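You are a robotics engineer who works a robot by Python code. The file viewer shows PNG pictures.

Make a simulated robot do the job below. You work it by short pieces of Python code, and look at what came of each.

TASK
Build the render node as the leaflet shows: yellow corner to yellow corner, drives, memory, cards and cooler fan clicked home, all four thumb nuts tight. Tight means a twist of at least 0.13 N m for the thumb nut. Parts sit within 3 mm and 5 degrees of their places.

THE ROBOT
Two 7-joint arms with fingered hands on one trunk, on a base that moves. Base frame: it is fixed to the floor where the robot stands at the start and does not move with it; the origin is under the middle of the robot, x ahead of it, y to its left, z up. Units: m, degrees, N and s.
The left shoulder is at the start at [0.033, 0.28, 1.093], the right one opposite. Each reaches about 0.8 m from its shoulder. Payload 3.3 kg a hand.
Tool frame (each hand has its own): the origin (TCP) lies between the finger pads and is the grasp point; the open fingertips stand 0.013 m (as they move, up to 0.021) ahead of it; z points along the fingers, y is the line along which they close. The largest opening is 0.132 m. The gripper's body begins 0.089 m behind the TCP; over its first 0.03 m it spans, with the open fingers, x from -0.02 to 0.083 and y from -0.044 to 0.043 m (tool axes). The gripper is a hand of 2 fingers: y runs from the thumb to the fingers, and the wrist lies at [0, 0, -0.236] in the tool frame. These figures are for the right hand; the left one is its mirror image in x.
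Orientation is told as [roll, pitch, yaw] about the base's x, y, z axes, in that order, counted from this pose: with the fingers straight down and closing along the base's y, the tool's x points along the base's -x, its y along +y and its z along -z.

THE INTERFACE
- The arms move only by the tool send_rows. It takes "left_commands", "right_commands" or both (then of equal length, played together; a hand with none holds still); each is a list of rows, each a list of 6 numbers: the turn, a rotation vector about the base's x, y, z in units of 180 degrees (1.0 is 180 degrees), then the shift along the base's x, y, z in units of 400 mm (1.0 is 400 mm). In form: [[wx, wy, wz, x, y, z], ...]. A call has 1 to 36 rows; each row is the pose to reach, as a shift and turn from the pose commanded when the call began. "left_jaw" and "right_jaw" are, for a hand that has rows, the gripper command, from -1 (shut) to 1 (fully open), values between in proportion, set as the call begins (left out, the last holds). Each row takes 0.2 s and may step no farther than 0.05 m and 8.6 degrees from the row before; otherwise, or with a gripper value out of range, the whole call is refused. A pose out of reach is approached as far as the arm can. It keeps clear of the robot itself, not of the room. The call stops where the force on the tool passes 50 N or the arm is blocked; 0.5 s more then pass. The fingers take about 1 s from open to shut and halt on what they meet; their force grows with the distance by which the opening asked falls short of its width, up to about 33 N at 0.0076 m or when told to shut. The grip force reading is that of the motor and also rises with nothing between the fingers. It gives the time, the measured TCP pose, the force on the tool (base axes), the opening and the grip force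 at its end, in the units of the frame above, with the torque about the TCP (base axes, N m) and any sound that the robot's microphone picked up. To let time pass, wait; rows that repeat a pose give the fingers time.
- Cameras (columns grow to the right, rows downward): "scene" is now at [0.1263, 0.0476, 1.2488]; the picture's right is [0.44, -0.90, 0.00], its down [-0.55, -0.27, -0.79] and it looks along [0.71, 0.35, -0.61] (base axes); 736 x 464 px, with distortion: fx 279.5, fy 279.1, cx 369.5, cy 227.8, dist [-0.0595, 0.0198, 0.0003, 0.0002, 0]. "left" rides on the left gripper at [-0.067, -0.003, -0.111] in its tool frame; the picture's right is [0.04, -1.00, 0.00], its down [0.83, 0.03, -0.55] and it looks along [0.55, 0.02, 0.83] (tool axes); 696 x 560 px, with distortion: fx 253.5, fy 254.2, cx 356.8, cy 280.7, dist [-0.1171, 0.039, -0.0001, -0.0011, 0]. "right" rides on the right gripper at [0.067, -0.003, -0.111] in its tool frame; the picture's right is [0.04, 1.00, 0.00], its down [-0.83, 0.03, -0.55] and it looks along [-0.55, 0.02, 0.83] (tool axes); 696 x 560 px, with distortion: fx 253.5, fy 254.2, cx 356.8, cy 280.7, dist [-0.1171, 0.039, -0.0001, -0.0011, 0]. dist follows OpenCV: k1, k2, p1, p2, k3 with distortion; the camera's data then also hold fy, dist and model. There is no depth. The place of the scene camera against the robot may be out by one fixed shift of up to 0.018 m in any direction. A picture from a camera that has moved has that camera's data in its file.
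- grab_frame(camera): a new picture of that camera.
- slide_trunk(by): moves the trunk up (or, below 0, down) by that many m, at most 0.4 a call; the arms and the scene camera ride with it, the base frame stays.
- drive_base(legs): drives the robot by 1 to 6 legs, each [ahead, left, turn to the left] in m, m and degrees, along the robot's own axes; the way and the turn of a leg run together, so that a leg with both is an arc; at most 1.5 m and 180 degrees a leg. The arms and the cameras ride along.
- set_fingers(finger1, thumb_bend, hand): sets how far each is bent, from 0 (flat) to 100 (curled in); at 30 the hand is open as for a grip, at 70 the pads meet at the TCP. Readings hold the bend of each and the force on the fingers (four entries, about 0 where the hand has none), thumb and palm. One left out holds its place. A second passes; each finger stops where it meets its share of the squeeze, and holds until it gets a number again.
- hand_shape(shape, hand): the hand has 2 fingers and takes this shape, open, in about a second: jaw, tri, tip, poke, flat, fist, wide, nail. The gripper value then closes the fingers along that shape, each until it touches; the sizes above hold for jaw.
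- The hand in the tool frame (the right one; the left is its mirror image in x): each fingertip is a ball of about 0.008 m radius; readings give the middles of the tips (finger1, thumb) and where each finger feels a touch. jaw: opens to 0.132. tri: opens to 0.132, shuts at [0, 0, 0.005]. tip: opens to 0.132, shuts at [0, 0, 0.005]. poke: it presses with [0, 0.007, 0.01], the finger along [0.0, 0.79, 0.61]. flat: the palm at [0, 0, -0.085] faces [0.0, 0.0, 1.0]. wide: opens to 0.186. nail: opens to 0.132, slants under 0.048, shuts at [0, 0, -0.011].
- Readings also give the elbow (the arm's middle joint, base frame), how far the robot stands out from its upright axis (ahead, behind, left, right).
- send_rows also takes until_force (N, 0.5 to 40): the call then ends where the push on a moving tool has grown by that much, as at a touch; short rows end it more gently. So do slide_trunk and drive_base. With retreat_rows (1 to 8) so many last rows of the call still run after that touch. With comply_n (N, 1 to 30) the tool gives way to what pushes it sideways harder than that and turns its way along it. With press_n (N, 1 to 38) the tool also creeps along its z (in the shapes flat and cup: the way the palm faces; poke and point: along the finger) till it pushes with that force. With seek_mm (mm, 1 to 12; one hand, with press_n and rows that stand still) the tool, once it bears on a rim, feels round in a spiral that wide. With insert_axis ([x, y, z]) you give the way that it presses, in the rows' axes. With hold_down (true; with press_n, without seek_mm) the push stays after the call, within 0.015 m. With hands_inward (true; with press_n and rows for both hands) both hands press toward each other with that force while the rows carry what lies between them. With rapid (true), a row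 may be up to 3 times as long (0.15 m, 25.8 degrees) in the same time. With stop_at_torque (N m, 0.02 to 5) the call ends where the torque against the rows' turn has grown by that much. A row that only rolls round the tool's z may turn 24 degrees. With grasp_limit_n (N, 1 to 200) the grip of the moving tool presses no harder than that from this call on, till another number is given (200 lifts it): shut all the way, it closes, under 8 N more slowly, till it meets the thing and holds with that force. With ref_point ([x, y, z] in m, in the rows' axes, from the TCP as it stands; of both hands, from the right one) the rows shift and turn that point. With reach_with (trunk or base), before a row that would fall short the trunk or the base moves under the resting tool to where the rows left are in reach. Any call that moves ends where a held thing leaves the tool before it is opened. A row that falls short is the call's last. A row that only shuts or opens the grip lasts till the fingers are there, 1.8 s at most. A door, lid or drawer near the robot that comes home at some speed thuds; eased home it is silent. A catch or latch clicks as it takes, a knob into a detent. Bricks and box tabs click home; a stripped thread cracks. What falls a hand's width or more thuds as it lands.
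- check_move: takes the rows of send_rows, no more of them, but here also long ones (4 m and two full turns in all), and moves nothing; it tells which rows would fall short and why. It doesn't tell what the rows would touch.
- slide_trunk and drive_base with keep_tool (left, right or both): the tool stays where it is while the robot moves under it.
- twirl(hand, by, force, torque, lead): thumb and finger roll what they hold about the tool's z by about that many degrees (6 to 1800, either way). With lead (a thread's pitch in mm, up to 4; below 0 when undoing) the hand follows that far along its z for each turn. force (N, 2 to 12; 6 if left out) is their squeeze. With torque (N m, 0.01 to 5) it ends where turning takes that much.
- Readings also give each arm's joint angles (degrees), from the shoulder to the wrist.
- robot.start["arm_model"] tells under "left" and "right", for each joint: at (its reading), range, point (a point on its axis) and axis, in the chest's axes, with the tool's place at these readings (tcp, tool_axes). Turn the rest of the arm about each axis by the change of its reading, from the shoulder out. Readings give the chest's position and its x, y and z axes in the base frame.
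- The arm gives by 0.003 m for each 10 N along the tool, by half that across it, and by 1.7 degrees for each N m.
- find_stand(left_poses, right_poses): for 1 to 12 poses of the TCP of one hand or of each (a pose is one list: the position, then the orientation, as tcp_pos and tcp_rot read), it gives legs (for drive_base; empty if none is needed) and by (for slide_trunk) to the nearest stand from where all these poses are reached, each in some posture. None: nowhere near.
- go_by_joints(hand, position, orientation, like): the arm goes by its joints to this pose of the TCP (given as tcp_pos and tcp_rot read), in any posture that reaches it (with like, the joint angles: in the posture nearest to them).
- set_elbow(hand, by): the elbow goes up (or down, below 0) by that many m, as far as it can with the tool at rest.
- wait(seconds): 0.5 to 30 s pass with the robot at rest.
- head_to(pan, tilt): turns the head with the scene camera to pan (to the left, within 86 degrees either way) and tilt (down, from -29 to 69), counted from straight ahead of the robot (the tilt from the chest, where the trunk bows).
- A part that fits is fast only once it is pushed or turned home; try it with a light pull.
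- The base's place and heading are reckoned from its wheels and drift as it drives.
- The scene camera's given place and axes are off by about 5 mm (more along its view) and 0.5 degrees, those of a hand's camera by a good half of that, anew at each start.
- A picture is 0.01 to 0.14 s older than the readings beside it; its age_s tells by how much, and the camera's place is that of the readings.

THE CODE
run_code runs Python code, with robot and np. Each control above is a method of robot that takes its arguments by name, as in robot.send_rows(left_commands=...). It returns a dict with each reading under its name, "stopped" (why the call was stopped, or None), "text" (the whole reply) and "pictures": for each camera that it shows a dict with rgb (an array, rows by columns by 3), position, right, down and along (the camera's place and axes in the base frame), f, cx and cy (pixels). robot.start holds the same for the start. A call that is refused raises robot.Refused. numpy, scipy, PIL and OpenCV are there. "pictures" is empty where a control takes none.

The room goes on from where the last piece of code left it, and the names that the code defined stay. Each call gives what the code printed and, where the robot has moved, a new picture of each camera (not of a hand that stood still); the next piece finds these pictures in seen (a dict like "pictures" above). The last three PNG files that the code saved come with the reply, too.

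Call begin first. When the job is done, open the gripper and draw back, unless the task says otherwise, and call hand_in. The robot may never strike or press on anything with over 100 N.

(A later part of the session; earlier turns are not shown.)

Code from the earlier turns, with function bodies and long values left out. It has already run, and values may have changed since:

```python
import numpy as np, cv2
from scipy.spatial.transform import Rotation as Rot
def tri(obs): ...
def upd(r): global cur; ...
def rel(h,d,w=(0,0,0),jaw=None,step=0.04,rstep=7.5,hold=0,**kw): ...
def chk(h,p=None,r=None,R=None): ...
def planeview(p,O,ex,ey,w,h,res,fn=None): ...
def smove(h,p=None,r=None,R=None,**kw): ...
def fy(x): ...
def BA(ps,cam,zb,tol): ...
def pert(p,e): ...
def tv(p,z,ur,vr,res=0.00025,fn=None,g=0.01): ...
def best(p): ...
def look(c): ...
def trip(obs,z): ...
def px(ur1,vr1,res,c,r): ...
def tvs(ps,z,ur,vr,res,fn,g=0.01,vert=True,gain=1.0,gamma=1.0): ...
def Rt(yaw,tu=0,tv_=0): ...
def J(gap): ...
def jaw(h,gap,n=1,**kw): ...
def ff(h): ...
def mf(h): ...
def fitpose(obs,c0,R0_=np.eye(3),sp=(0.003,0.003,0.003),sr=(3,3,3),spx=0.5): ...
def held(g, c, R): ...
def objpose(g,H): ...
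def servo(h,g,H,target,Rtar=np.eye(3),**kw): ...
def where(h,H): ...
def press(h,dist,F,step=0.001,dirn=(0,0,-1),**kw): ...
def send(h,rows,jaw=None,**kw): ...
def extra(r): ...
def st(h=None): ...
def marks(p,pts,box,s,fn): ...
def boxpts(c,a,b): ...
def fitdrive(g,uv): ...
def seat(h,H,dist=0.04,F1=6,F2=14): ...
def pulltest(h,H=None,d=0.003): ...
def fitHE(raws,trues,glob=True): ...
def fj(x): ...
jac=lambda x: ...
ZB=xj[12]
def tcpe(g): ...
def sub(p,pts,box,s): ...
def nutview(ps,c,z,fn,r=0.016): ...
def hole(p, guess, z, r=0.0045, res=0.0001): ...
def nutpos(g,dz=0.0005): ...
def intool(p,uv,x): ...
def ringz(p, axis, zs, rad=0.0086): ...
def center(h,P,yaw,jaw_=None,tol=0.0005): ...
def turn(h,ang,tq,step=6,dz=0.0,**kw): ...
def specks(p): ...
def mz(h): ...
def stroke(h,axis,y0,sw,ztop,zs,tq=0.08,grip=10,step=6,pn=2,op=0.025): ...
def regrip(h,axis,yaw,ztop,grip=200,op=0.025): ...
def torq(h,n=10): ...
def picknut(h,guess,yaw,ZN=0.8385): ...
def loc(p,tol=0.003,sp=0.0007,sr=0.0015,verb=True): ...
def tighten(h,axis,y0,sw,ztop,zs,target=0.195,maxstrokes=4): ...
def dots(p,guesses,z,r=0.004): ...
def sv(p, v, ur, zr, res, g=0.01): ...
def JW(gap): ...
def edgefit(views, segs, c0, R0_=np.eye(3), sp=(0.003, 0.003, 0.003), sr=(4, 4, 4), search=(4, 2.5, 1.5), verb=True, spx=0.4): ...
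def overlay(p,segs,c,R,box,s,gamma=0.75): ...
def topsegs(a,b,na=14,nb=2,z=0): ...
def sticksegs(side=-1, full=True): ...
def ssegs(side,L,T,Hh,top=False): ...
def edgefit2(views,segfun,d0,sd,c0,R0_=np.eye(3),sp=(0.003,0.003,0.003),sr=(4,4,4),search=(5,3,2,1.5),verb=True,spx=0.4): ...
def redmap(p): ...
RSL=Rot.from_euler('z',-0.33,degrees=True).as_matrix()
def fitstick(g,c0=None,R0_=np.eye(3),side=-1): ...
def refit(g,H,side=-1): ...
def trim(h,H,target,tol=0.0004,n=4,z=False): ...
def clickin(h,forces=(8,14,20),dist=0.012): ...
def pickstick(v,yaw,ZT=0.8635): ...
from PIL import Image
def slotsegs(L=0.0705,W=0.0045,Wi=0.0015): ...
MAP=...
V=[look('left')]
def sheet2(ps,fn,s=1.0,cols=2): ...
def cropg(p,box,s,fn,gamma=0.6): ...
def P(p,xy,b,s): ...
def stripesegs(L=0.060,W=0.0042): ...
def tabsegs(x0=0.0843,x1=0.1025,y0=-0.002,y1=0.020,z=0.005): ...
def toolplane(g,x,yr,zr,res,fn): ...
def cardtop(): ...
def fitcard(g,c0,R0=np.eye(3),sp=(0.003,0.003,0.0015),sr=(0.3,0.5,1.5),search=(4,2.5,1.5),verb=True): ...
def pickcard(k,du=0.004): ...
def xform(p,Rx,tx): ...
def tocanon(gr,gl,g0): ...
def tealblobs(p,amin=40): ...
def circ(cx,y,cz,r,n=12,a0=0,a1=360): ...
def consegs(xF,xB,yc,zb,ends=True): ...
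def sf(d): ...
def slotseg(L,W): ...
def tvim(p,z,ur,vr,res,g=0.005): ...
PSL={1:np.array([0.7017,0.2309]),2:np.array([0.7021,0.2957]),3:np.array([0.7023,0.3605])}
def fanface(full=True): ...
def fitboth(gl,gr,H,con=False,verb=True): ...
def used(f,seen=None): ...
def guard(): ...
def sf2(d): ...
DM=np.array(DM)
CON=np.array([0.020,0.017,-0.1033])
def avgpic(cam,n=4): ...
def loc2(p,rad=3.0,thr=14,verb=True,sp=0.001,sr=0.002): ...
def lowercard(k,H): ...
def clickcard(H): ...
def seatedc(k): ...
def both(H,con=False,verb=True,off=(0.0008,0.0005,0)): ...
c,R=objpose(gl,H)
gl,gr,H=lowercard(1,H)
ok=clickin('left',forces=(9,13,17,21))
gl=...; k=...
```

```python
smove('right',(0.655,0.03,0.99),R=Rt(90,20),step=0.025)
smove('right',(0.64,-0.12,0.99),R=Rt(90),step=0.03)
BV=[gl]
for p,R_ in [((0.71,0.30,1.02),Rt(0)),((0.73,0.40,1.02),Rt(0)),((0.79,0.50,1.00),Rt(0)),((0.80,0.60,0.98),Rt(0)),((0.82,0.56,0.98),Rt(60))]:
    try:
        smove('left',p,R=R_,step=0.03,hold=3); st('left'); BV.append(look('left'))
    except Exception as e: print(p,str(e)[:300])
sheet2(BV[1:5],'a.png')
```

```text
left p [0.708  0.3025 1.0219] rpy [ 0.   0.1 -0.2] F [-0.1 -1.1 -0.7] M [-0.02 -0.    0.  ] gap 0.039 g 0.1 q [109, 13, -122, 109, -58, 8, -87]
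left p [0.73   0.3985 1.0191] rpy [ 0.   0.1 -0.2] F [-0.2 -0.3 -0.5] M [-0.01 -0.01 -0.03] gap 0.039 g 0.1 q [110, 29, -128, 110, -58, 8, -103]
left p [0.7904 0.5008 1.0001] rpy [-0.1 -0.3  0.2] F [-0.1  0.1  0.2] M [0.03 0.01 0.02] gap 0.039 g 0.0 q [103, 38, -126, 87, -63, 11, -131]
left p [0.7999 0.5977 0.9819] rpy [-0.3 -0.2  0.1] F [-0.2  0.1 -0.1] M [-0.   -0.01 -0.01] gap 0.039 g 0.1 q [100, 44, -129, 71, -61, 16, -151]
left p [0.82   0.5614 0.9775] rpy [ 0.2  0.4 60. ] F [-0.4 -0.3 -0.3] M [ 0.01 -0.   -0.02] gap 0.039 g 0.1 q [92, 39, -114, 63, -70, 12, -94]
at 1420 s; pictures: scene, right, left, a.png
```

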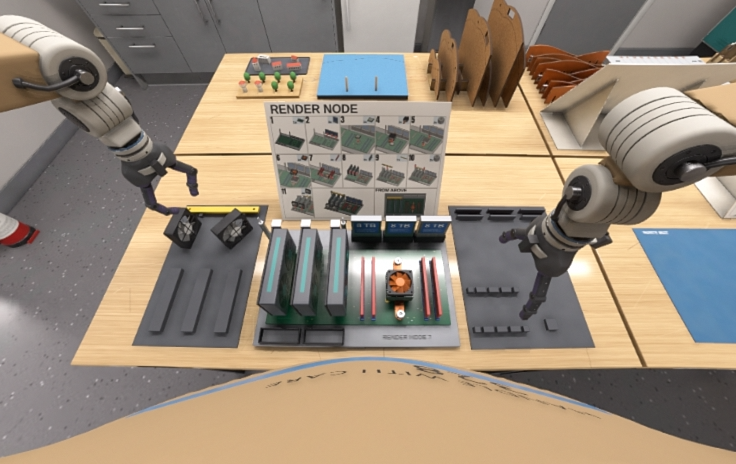

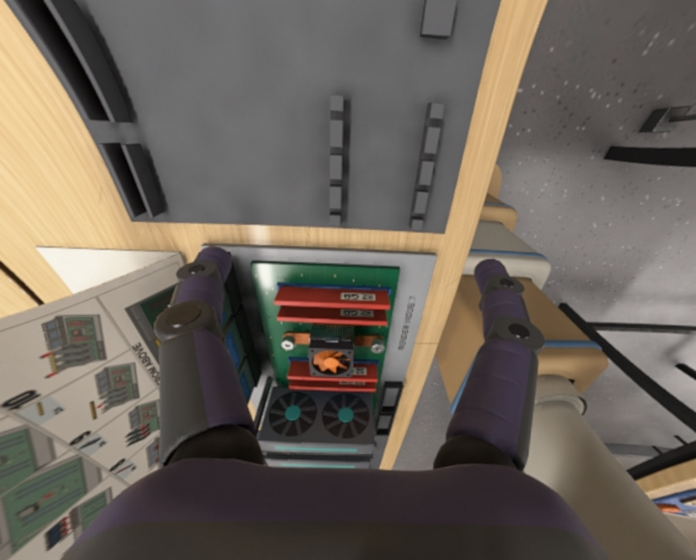

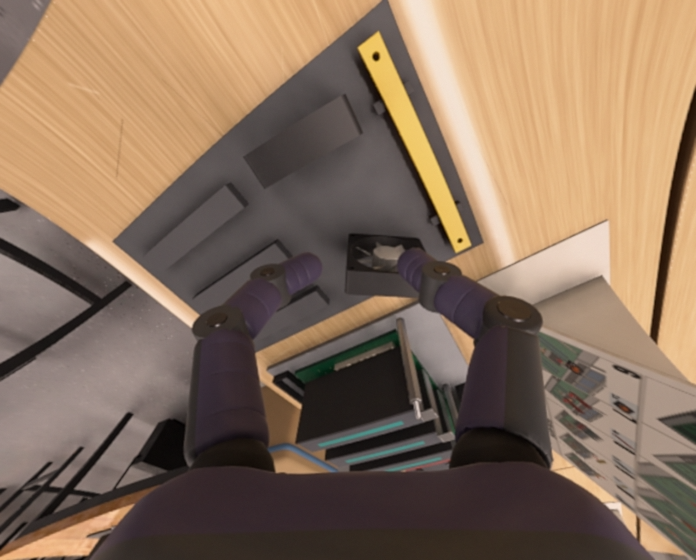

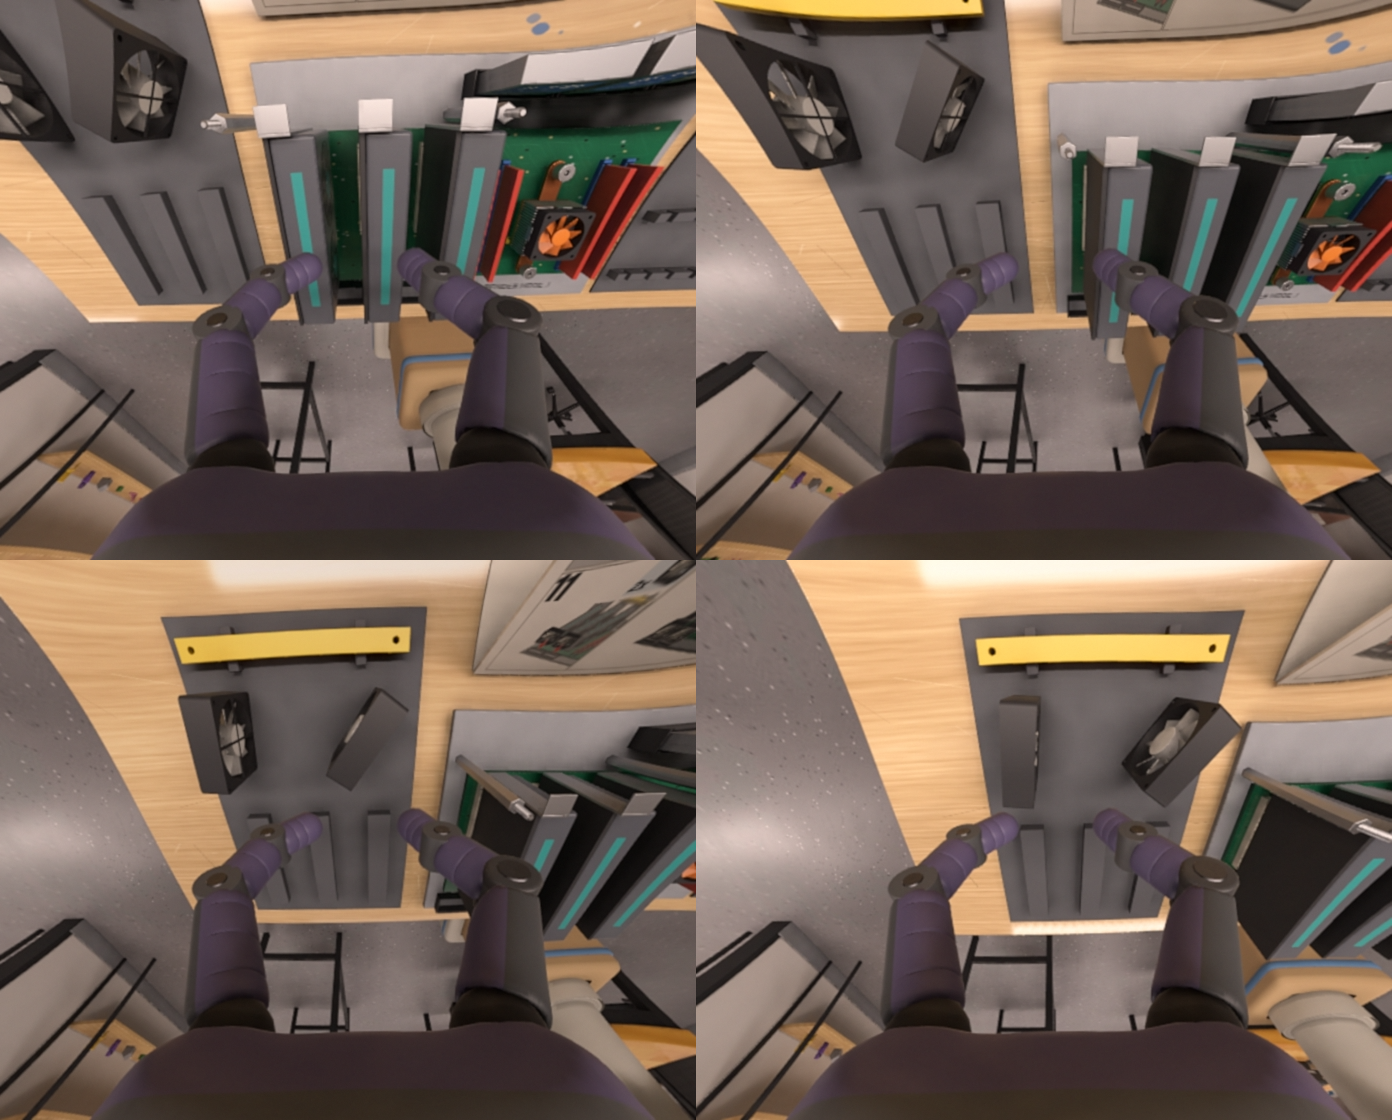

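```python
smove('left',(0.80,0.47,1.02),R=Rt(120),step=0.03); 
smove('left',(0.835,0.33,1.00),R=Rt(170,0,-15),step=0.02,hold=3); st('left')
gp=avgpic('left',4); print(gp['position'])
ey=np.array([-0.134,0,-0.268]); ey/=np.linalg.norm(ey)
```

```text
left p [0.8348 0.3306 0.9992] rpy [ -2.6  14.9 169.4] F [0.9 0.9 0.2] M [ 0.03  0.   -0.01] gap 0.039 g 0.1 q [82, 21, -88, 85, -81, -21, 52]
[0.7424 0.3436 1.0889]
at 1425 s; pictures: scene, left
```

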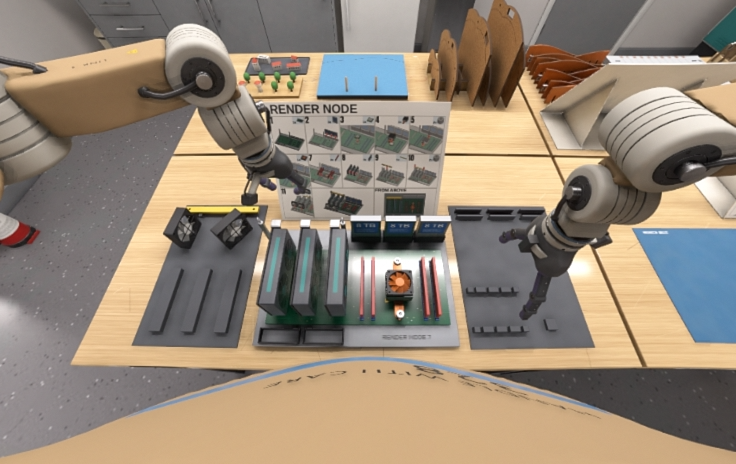

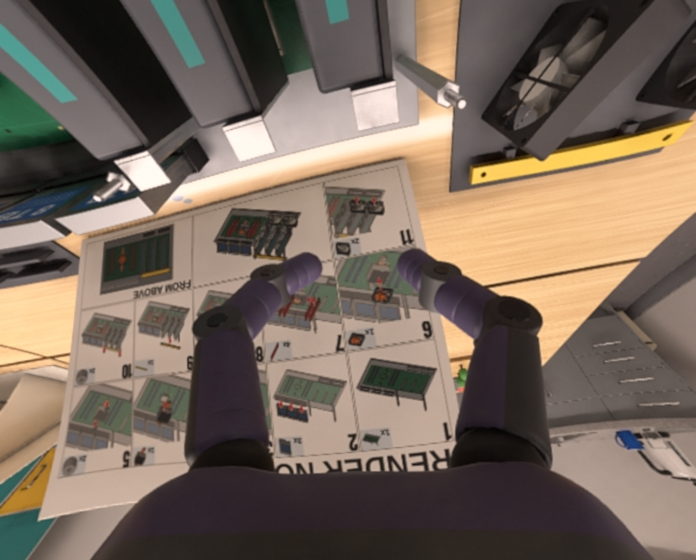

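```python
im1=planeview(gp,(0.866+0.5*0.20,0.39,1.02),(0,-1,0),ey,0.44,0.23,0.00032)
smove('left',(0.868,0.325,0.945),R=Rt(175,0,-15),step=0.01,hold=3,until_force=3); st('left')
gp2=avgpic('left',4); print(gp2['position'])
im2=planeview(gp2,(0.866+0.5*0.10,0.39,0.92),(0,-1,0),ey,0.25,0.115,0.00018)
G_=lambda im,gm=0.75: np.clip(255*(im/255.)**gm,0,255).astype('u1')
Image.fromarray(G_(im1)).save('a.png'); Image.fromarray(G_(im2)).save('b.png')
```

```text
left p [0.8683 0.3243 0.9452] rpy [ -1.9  15.  174.7] F [ 0.4  0.3 -0.3] M [ 0.02 -0.03  0.01] gap 0.039 g 0.0 q [80, 14, -98, 68, -68, -17, 47]
[0.7754 0.3305 1.0361]
at 1429 s; pictures: scene, left, a.png, b.png
```

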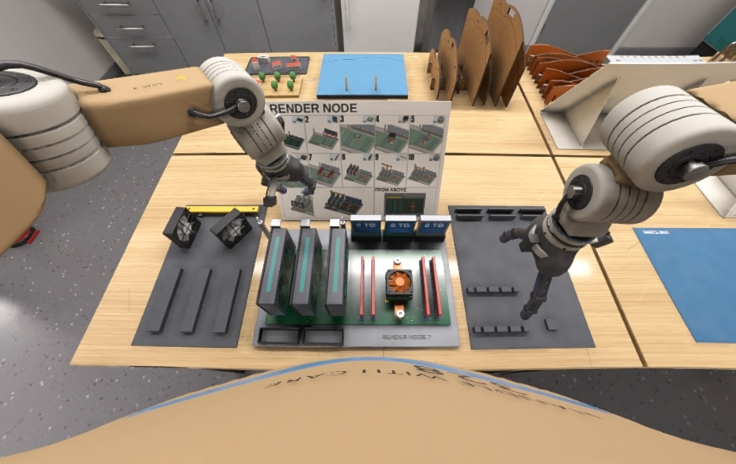

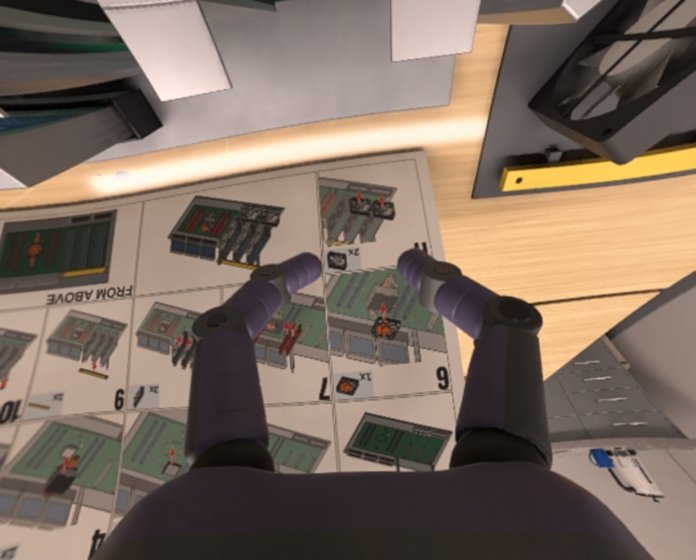

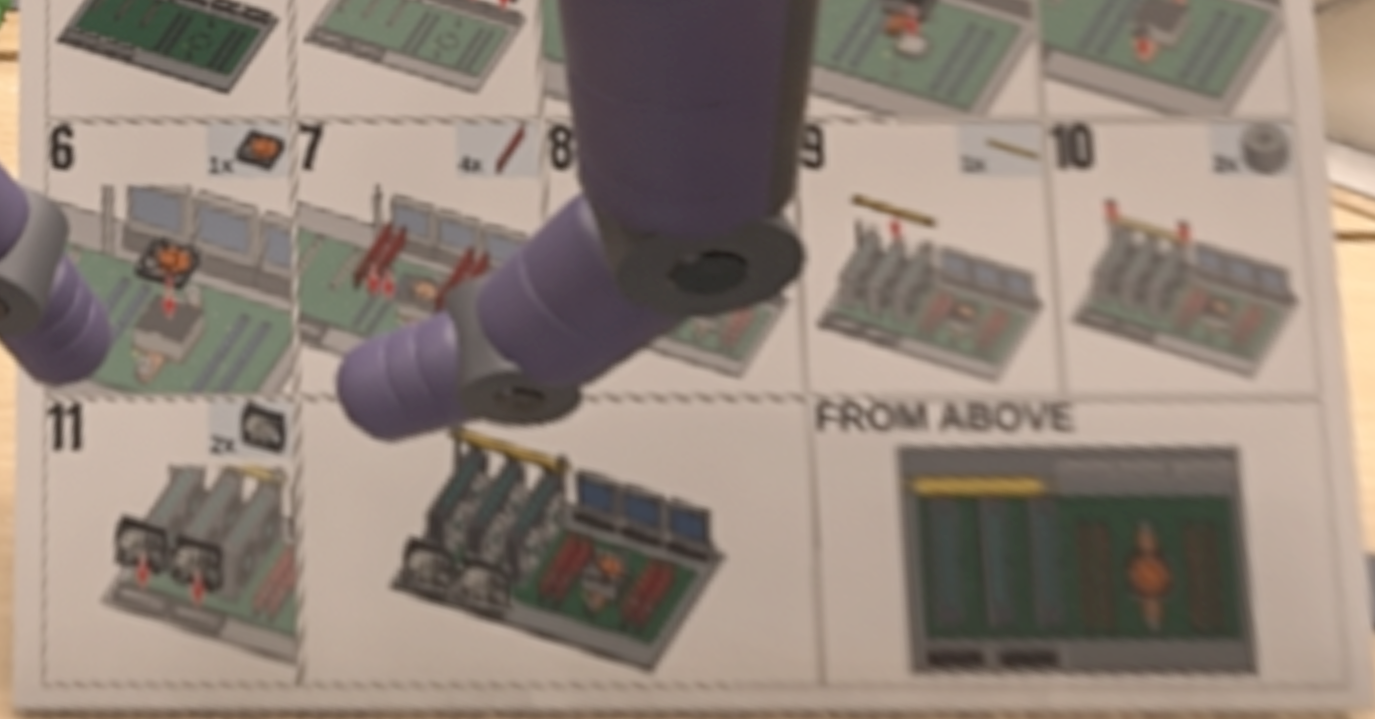

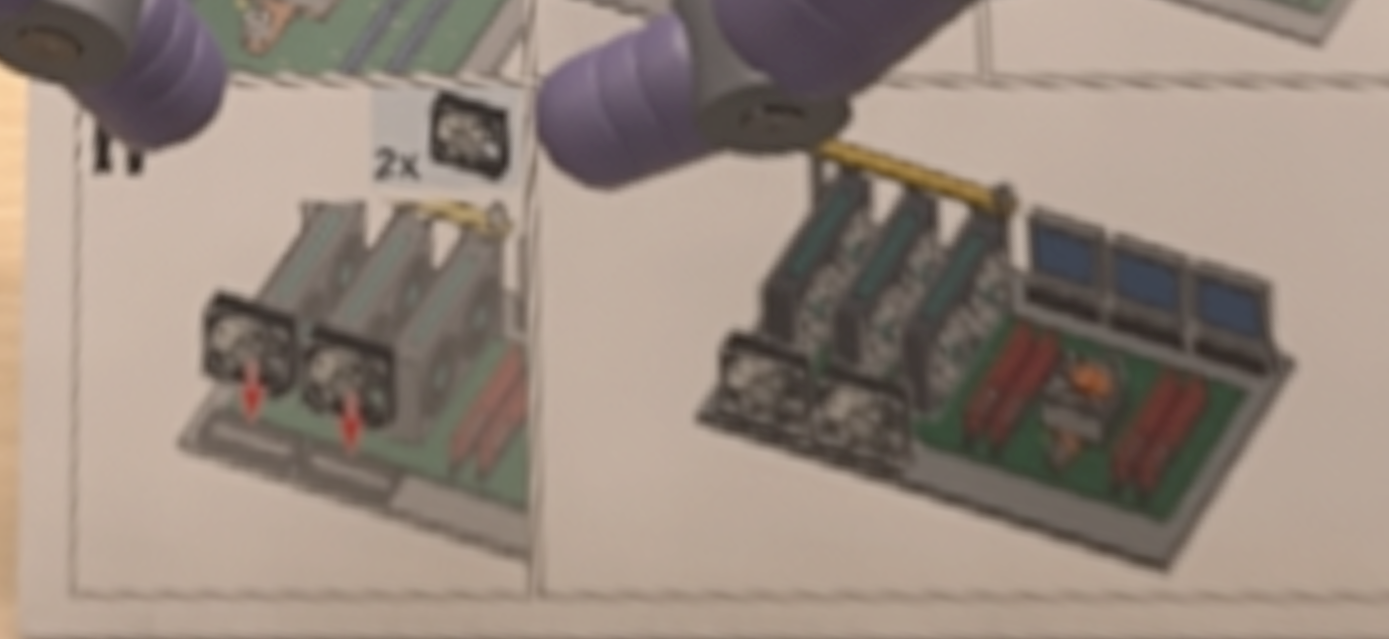

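```python
smove('left',(0.86,0.31,1.02),R=Rt(170,0,-10),step=0.015)
smove('left',(0.86,0.28,1.01),R=Rt(90,0,-3),jaw=J(0.004),step=0.02,hold=2); st('left')
print(chk('left',(0.856,0.28,0.885),None,Rt(90,0,-3)))
smove('left',(0.868,0.28,0.94),R=Rt(90,0,-3),step=0.008,until_force=3); 
smove('left',(0.858,0.28,0.89),R=Rt(90,0,-3),step=0.006,hold=2,until_force=3); st('left')
gp3=avgpic('left',6); print(gp3['position'])
im2=planeview(gp3,(0.866+0.5*0.09,0.385,0.91),(0,-1,0),ey,0.17,0.09,0.00012)
Image.fromarray(G_(im2)).save('b.png')
```

```text
left p [0.8589 0.2805 1.0106] rpy [-3.1  0.1 90. ] F [-0.6  0.1 -0.7] M [-0.01  0.   -0.01] gap 0.0039 g 0.0 q [95, -2, -115, 51, -70, 17, -35]
every row is in reach
left fingertips at the last pose, as now bent (base frame): [[0.719, 0.528, 0.88], [0.738, 0.534, 0.881]]
left p [0.8582 0.2808 0.8889] rpy [-3.   0.1 90. ] F [-0.6  0.1 -0.4] M [-0.    0.02 -0.04] gap 0.0039 g 0.2 q [77, -12, -132, 25, -56, 25, -39]
[0.8535 0.3474 0.9999]
at 1440 s; pictures: scene, left, b.png
```

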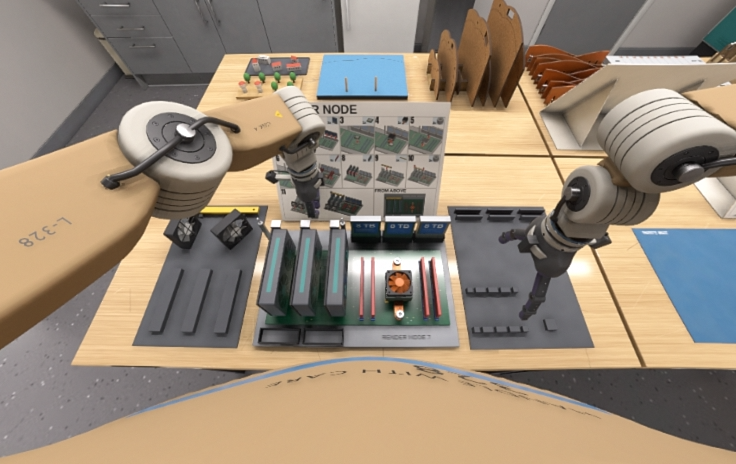

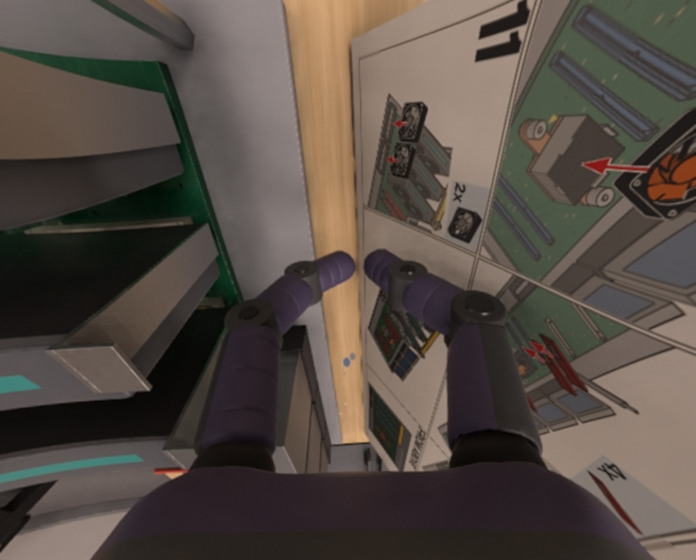

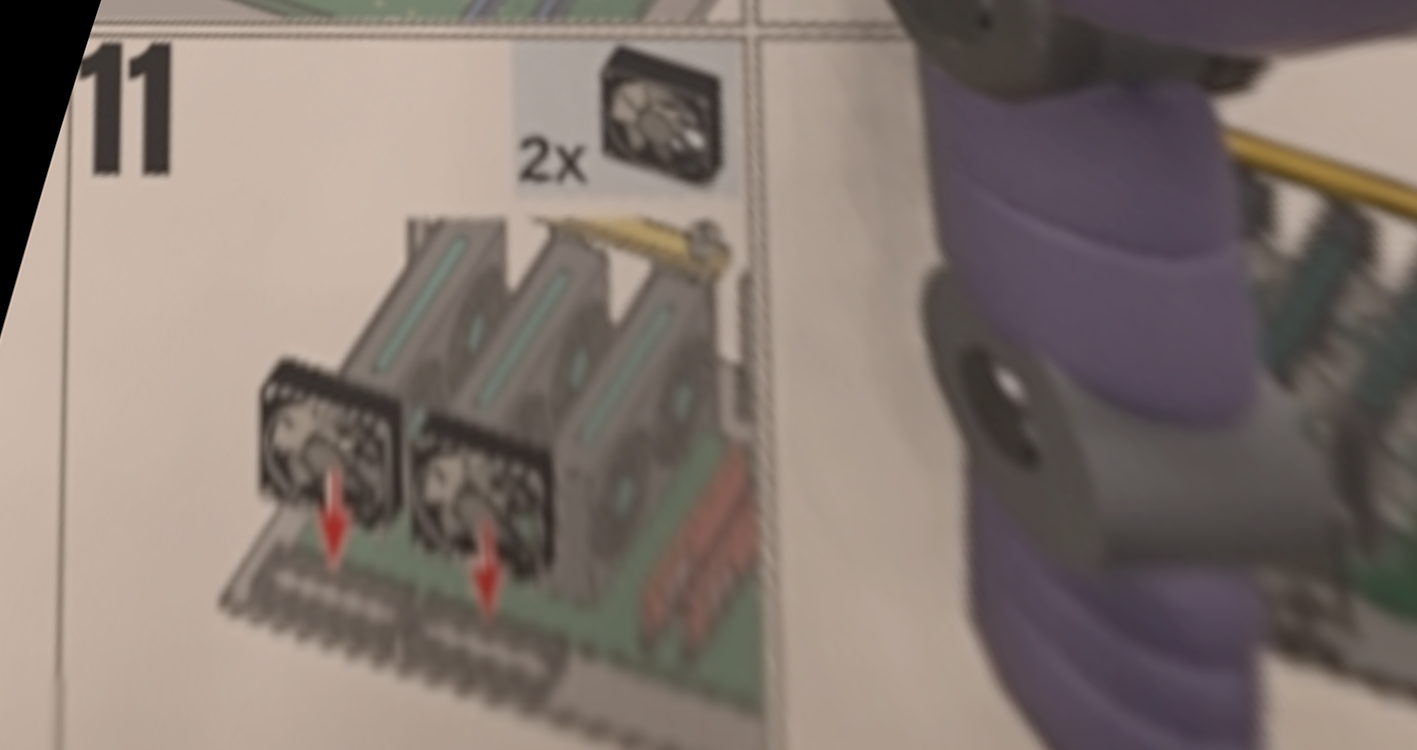

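```python
smove('left',(0.868,0.28,0.94),R=Rt(90,0,-3),step=0.008,until_force=3)
smove('left',(0.86,0.28,1.02),R=Rt(90,0,-3),step=0.012)
smove('left',(0.80,0.40,1.04),R=Rt(90),step=0.025)
a=planeview(gp3,(0.866+0.5*0.087,0.328,0.907),(0,-1,0),ey,0.036,0.024,0.00005)
b=planeview(gp3,(0.866+0.5*0.053,0.358,0.873),(0,-1,0),ey,0.05,0.034,0.00007)
def usm(im,s=10,k=1.0):
    f=im.astype('f4'); f=f+k*(f-cv2.GaussianBlur(f,(0,0),s)); f=(f-f.min())/(f.max()-f.min()); return (255*f**0.85).astype('u1')
c_=cv2.resize(G_(BV[1]['rgb'][20:150,90:200],0.6),None,fx=4,fy=4,interpolation=cv2.INTER_CUBIC); d_=cv2.resize(G_(BV[4]['rgb'][125:255,420:550],0.6),None,fx=4,fy=4,interpolation=cv2.INTER_CUBIC)
W_=np.zeros((1020,1440,3),'u1'); W_[:a.shape[0],:a.shape[1]]=usm(a); W_[:b.shape[0],722:722+b.shape[1]]=usm(b); W_[500:,:440]=c_; W_[500:,460:980]=d_
Image.fromarray(W_).save('a.png')
```

```text
at 1447 s; pictures: scene, left, a.png
```

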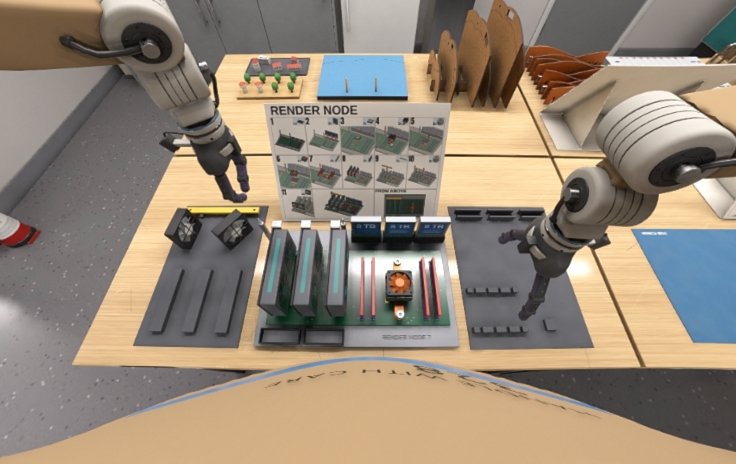

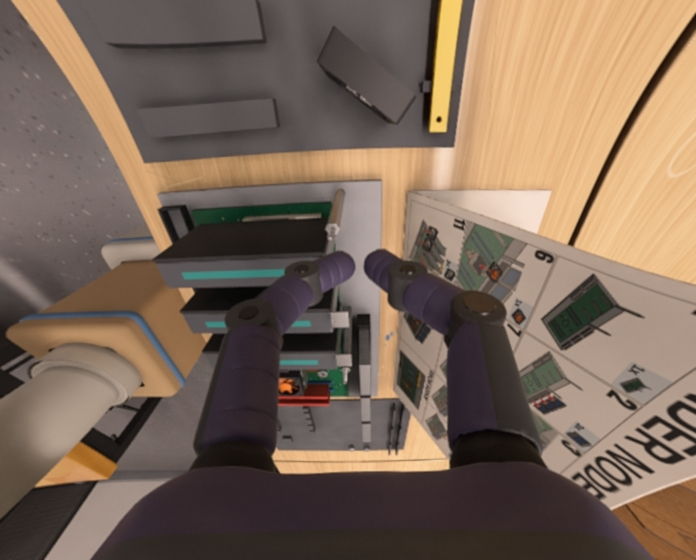

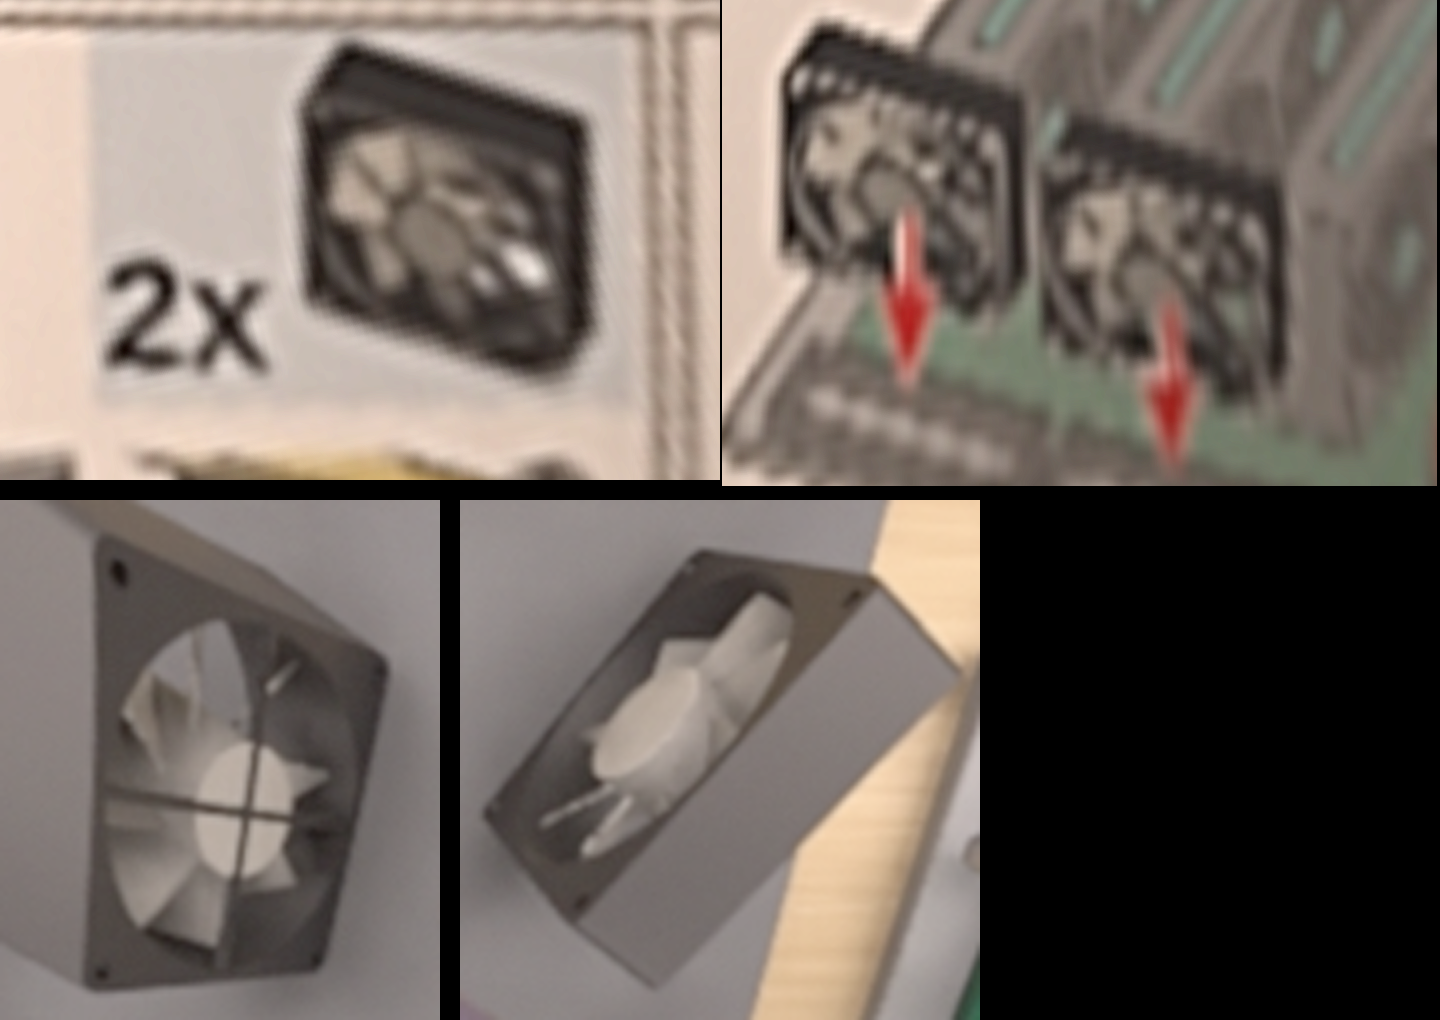

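```python
BL=[BV[0]]+[loc2(b) for b in BV[1:3]]
def zoom(p,cx,cy,r=22,s=10,gm=0.8):
    x0,y0=int(cx-r),int(cy-r); im=cv2.resize(G_(p['rgb'][y0:y0+2*r,x0:x0+2*r],gm),None,fx=s,fy=s,interpolation=cv2.INTER_CUBIC).copy()
    for x in range(x0,x0+2*r):
        if x%10==0: k=int((x-x0+.5)*s); cv2.line(im,(k,0),(k,8),(255,255,0),1); cv2.putText(im,str(x),(k-12,20),0,0.4,(255,255,0))
    for y in range(y0,y0+2*r):
        if y%10==0: k=int((y-y0+.5)*s); cv2.line(im,(0,k),(8,k),(255,255,0),1); cv2.putText(im,str(y),(10,k+4),0,0.4,(255,255,0))
    return im
Z=[zoom(BL[0],372,60),zoom(BL[1],512,113),zoom(BL[2],668,148),zoom(BL[1],215,124),zoom(BL[2],372,150),zoom(BV[3],523,250)]
Image.fromarray(np.vstack([np.hstack(Z[:3]),np.hstack(Z[3:])])).save('a.png')
tvs([BV[3],BV[4],BV[5]],0.838,(0.85,0.92),(0.43,0.68),0.0002,'b.png',g=0.01,vert=True)
```

```text
loc2 n=15/24 rms=0.15 [-0.58 -0.9   0.05] [-0.02 -0.03 -0.1 ]
loc2 n=4/9 rms=0.22 [-0.26 -0.58  0.42] [-0.01 -0.02 -0.21]
at 1447 s; pictures: a.png, b.png
```

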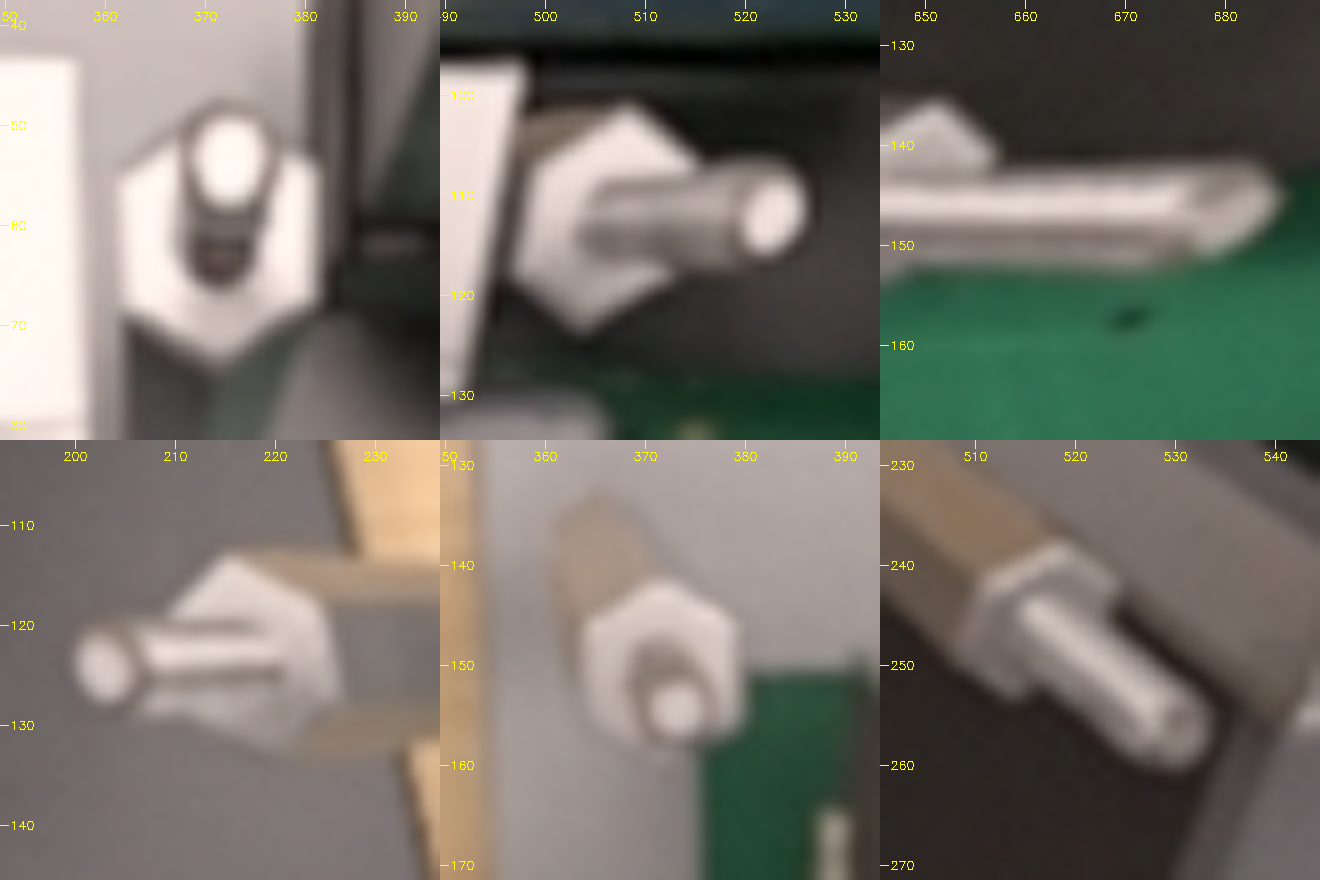

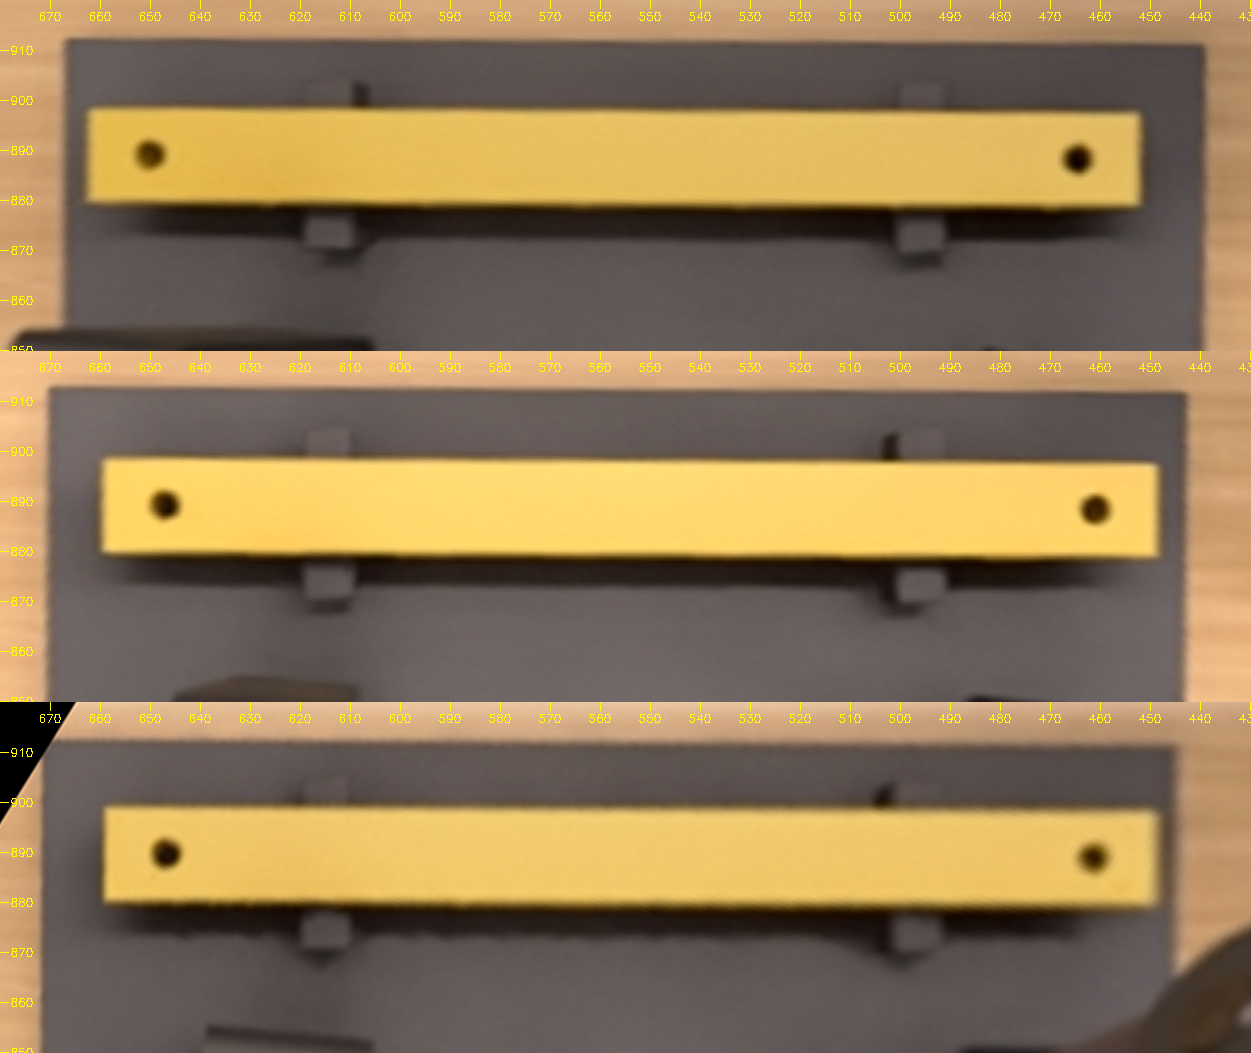

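```python
A=np.array
print('R tip',tri([(BL[0],A([372.3,53.6])),(BL[1],A([522.6,111.7])),(BL[2],A([680.5,146.7]))]))
print('R hex',tri([(BL[0],A([371.5,62.0])),(BL[1],A([505.8,112.3]))]))
print('L tip',tri([(BL[1],A([202.9,124.2])),(BL[2],A([373.0,154.5])),(BV[3],A([529.8,256.6]))]))
print('L hex',tri([(BL[1],A([218.4,123.0])),(BL[2],A([371.7,150.4])),(BV[3],A([515.8,245.7]))]))
def ring(cx,cy,z,r,n=10):
    an=np.linspace(0,2*np.pi,n+1); rr=r/np.cos(np.pi/n); Q=[(cx+rr*np.cos(a),cy+rr*np.sin(a),z) for a in an]; return [(Q[i],Q[i+1],1) for i in range(n)]
def barsegs(L,W,Hh,rh,mid=0.0):
    s=[((W,-L*.95,0),(W,-mid,0),10),((W,mid,0),(W,L*.95,0),10),((-W,-L*.95,0),(-W,-mid,0),10),((-W,mid,0),(-W,L*.95,0),10),((-W*.6,L,0),(W*.6,L,0),3),((-W*.6,-L,0),(W*.6,-L,0),3)]
    return s+ring(0,Hh,0,rh)+ring(0,-Hh,0,rh)
cB,RB,BD=edgefit2([BV[3],BV[4],BV[5]],lambda d:[barsegs(*d)]*3,(0.102,0.009,0.090,0.0028),(0.003,)*4,(0.888,0.556,0.846),RSL,sr=(0.3,0.3,1),verb=False)
print(cB,np.degrees(Rot.from_matrix(RB).as_rotvec()).round(2),BD)
Image.fromarray(overlay(BV[4],barsegs(*BD),cB,RB,(260,50,550,130),5)).save('a.png')
for tv_ in (0,-5,-10,-15): print(tv_,chk('left',(0.887,0.556,0.845),None,Rt(90,0,tv_))[:200])
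```

```text
R tip (array([0.7759, 0.2052, 0.9705]), [0.0003, 0.0001, 0.0004])
R hex (array([0.7757, 0.205 , 0.9512]), [0.0001, 0.0001])
L tip (array([0.7772, 0.3875, 0.9686]), [0.001, 0.0007, 0.0009])
L hex (array([0.7772, 0.3873, 0.9505]), [0.0006, 0.0006, 0.0003])
[0.8878 0.5556 0.8457] [-0.01  0.   -0.3 ] [0.1024 0.0093 0.0902 0.0022]
0 left hand would fall short: row 6, 7 (row 6: joint 3 at its end (1 is at the shoulder); short by 0.018 m and 0.0 degrees; the last pose is in reach with the trunk moved by -0.05 m; with reach_with the
-5 left hand would fall short: row 7 (row 7: joint 3 at its end (1 is at the shoulder); short by 0.024 m and 0.0 degrees; the last pose is in reach with the trunk moved by -0.15 m; with reach_with the ro
-10 every row is in reach
left fingertips at the last pose, as now bent (base frame): [[0.664, 0.8, 0.839], [0.683, 0.806, 0.843]]
-15 every row is in reach
left fingertips at the last pose, as now bent (base frame): [[0.665, 0.8, 0.838], [0.683, 0.806, 0.844]]
at 1447 s; pictures: scene, a.png
```

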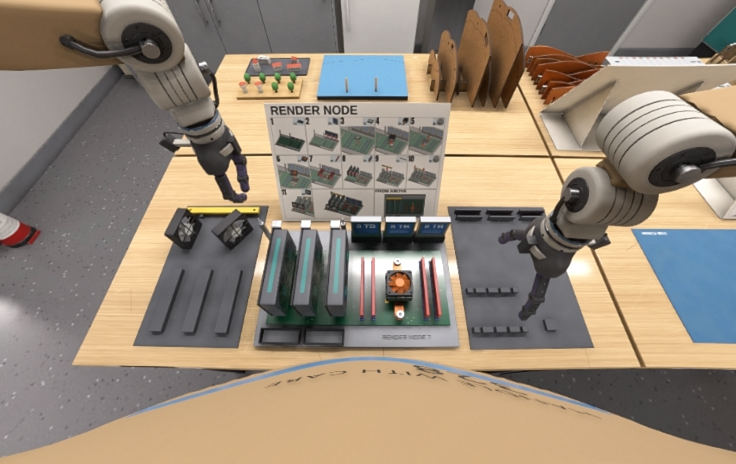

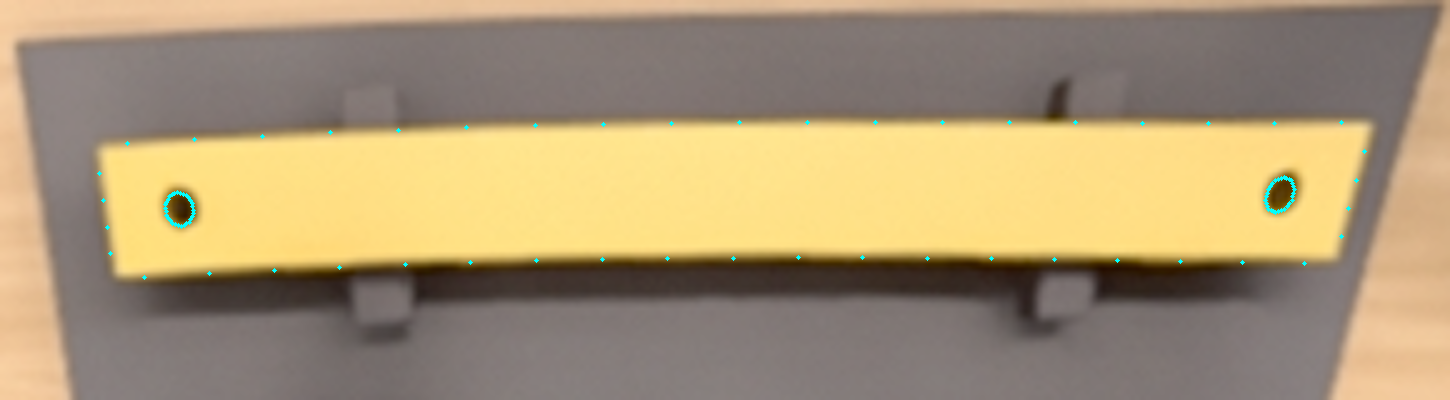

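```python
smove('left',(0.80,0.52,1.0),R=Rt(90),jaw=J(0.034),step=0.03)
r=upd(robot.slide_trunk(by=-0.08,keep_tool='both')); print(r['stopped']); print([l for l in r['text'].split('\n') if 'chest' in l or 'trunk' in l]); st('left'); st('right')
print(chk('left',(0.8878,0.556,0.90),None,Rt(89.7)))
print(chk('left',(0.8878,0.556,0.846),None,Rt(89.7)))
a=planeview(gp,(0.8786,0.56,0.856),(0,-1,0),(0,0,-1),0.12,0.036,0.0001); b=planeview(V[3],(0.8786,0.56,0.856),(0,-1,0),(0,0,-1),0.12,0.036,0.0001)
im=np.vstack([G_(a,0.6),G_(b,0.6)]).copy()
for o in (0,a.shape[0]):
    for z in range(825,856,5): y=o+int((856-z)*10); cv2.line(im,(0,y),(30,y),(0,255,255),1); cv2.putText(im,str(z),(32,y+4),0,0.4,(0,255,255))
Image.fromarray(im).save('a.png')
```

```text
None
['trunk travel left (down, up): [-0.552, 0.208]', 'chest position: [0.3037, 0.2566, 1.2742]', 'chest axes: [[0.9509, 0.3092, -0.0135], [-0.3093, 0.951, -0.0003], [0.0128, 0.0044, 0.9999]]']
left p [0.8012 0.5192 1.0014] rpy [ 0.3  0.1 89.9] F [ 0.4 -0.2  0.5] M [0.01 0.03 0.02] gap 0.0337 g 0.0 q [112, 40, -121, 84, -75, 18, -48]
right p [ 0.6405 -0.1183  0.9914] rpy [ 0.6  0.1 90. ] F [0.3 0.3 0.7] M [-0.    0.03  0.  ] gap 0.132 g 0.2 q [111, 44, -109, 137, -76, 7, 2]
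every row is in reach
left fingertips at the last pose, as now bent (base frame): [[0.648, 0.796, 0.895], [0.696, 0.811, 0.895]]
left hand would fall short: row 5 (row 5: joint 3 at its end (1 is at the shoulder); short by 0.013 m and 0.0 degrees; another posture of the arm reaches the last pose; with reach_with the robot looks for a place from which the rows are in reach)
left fingertips at the last pose, as now bent (base frame): [[0.648, 0.796, 0.841], [0.696, 0.811, 0.841]]
at 1451 s; pictures: scene, left, a.png
```

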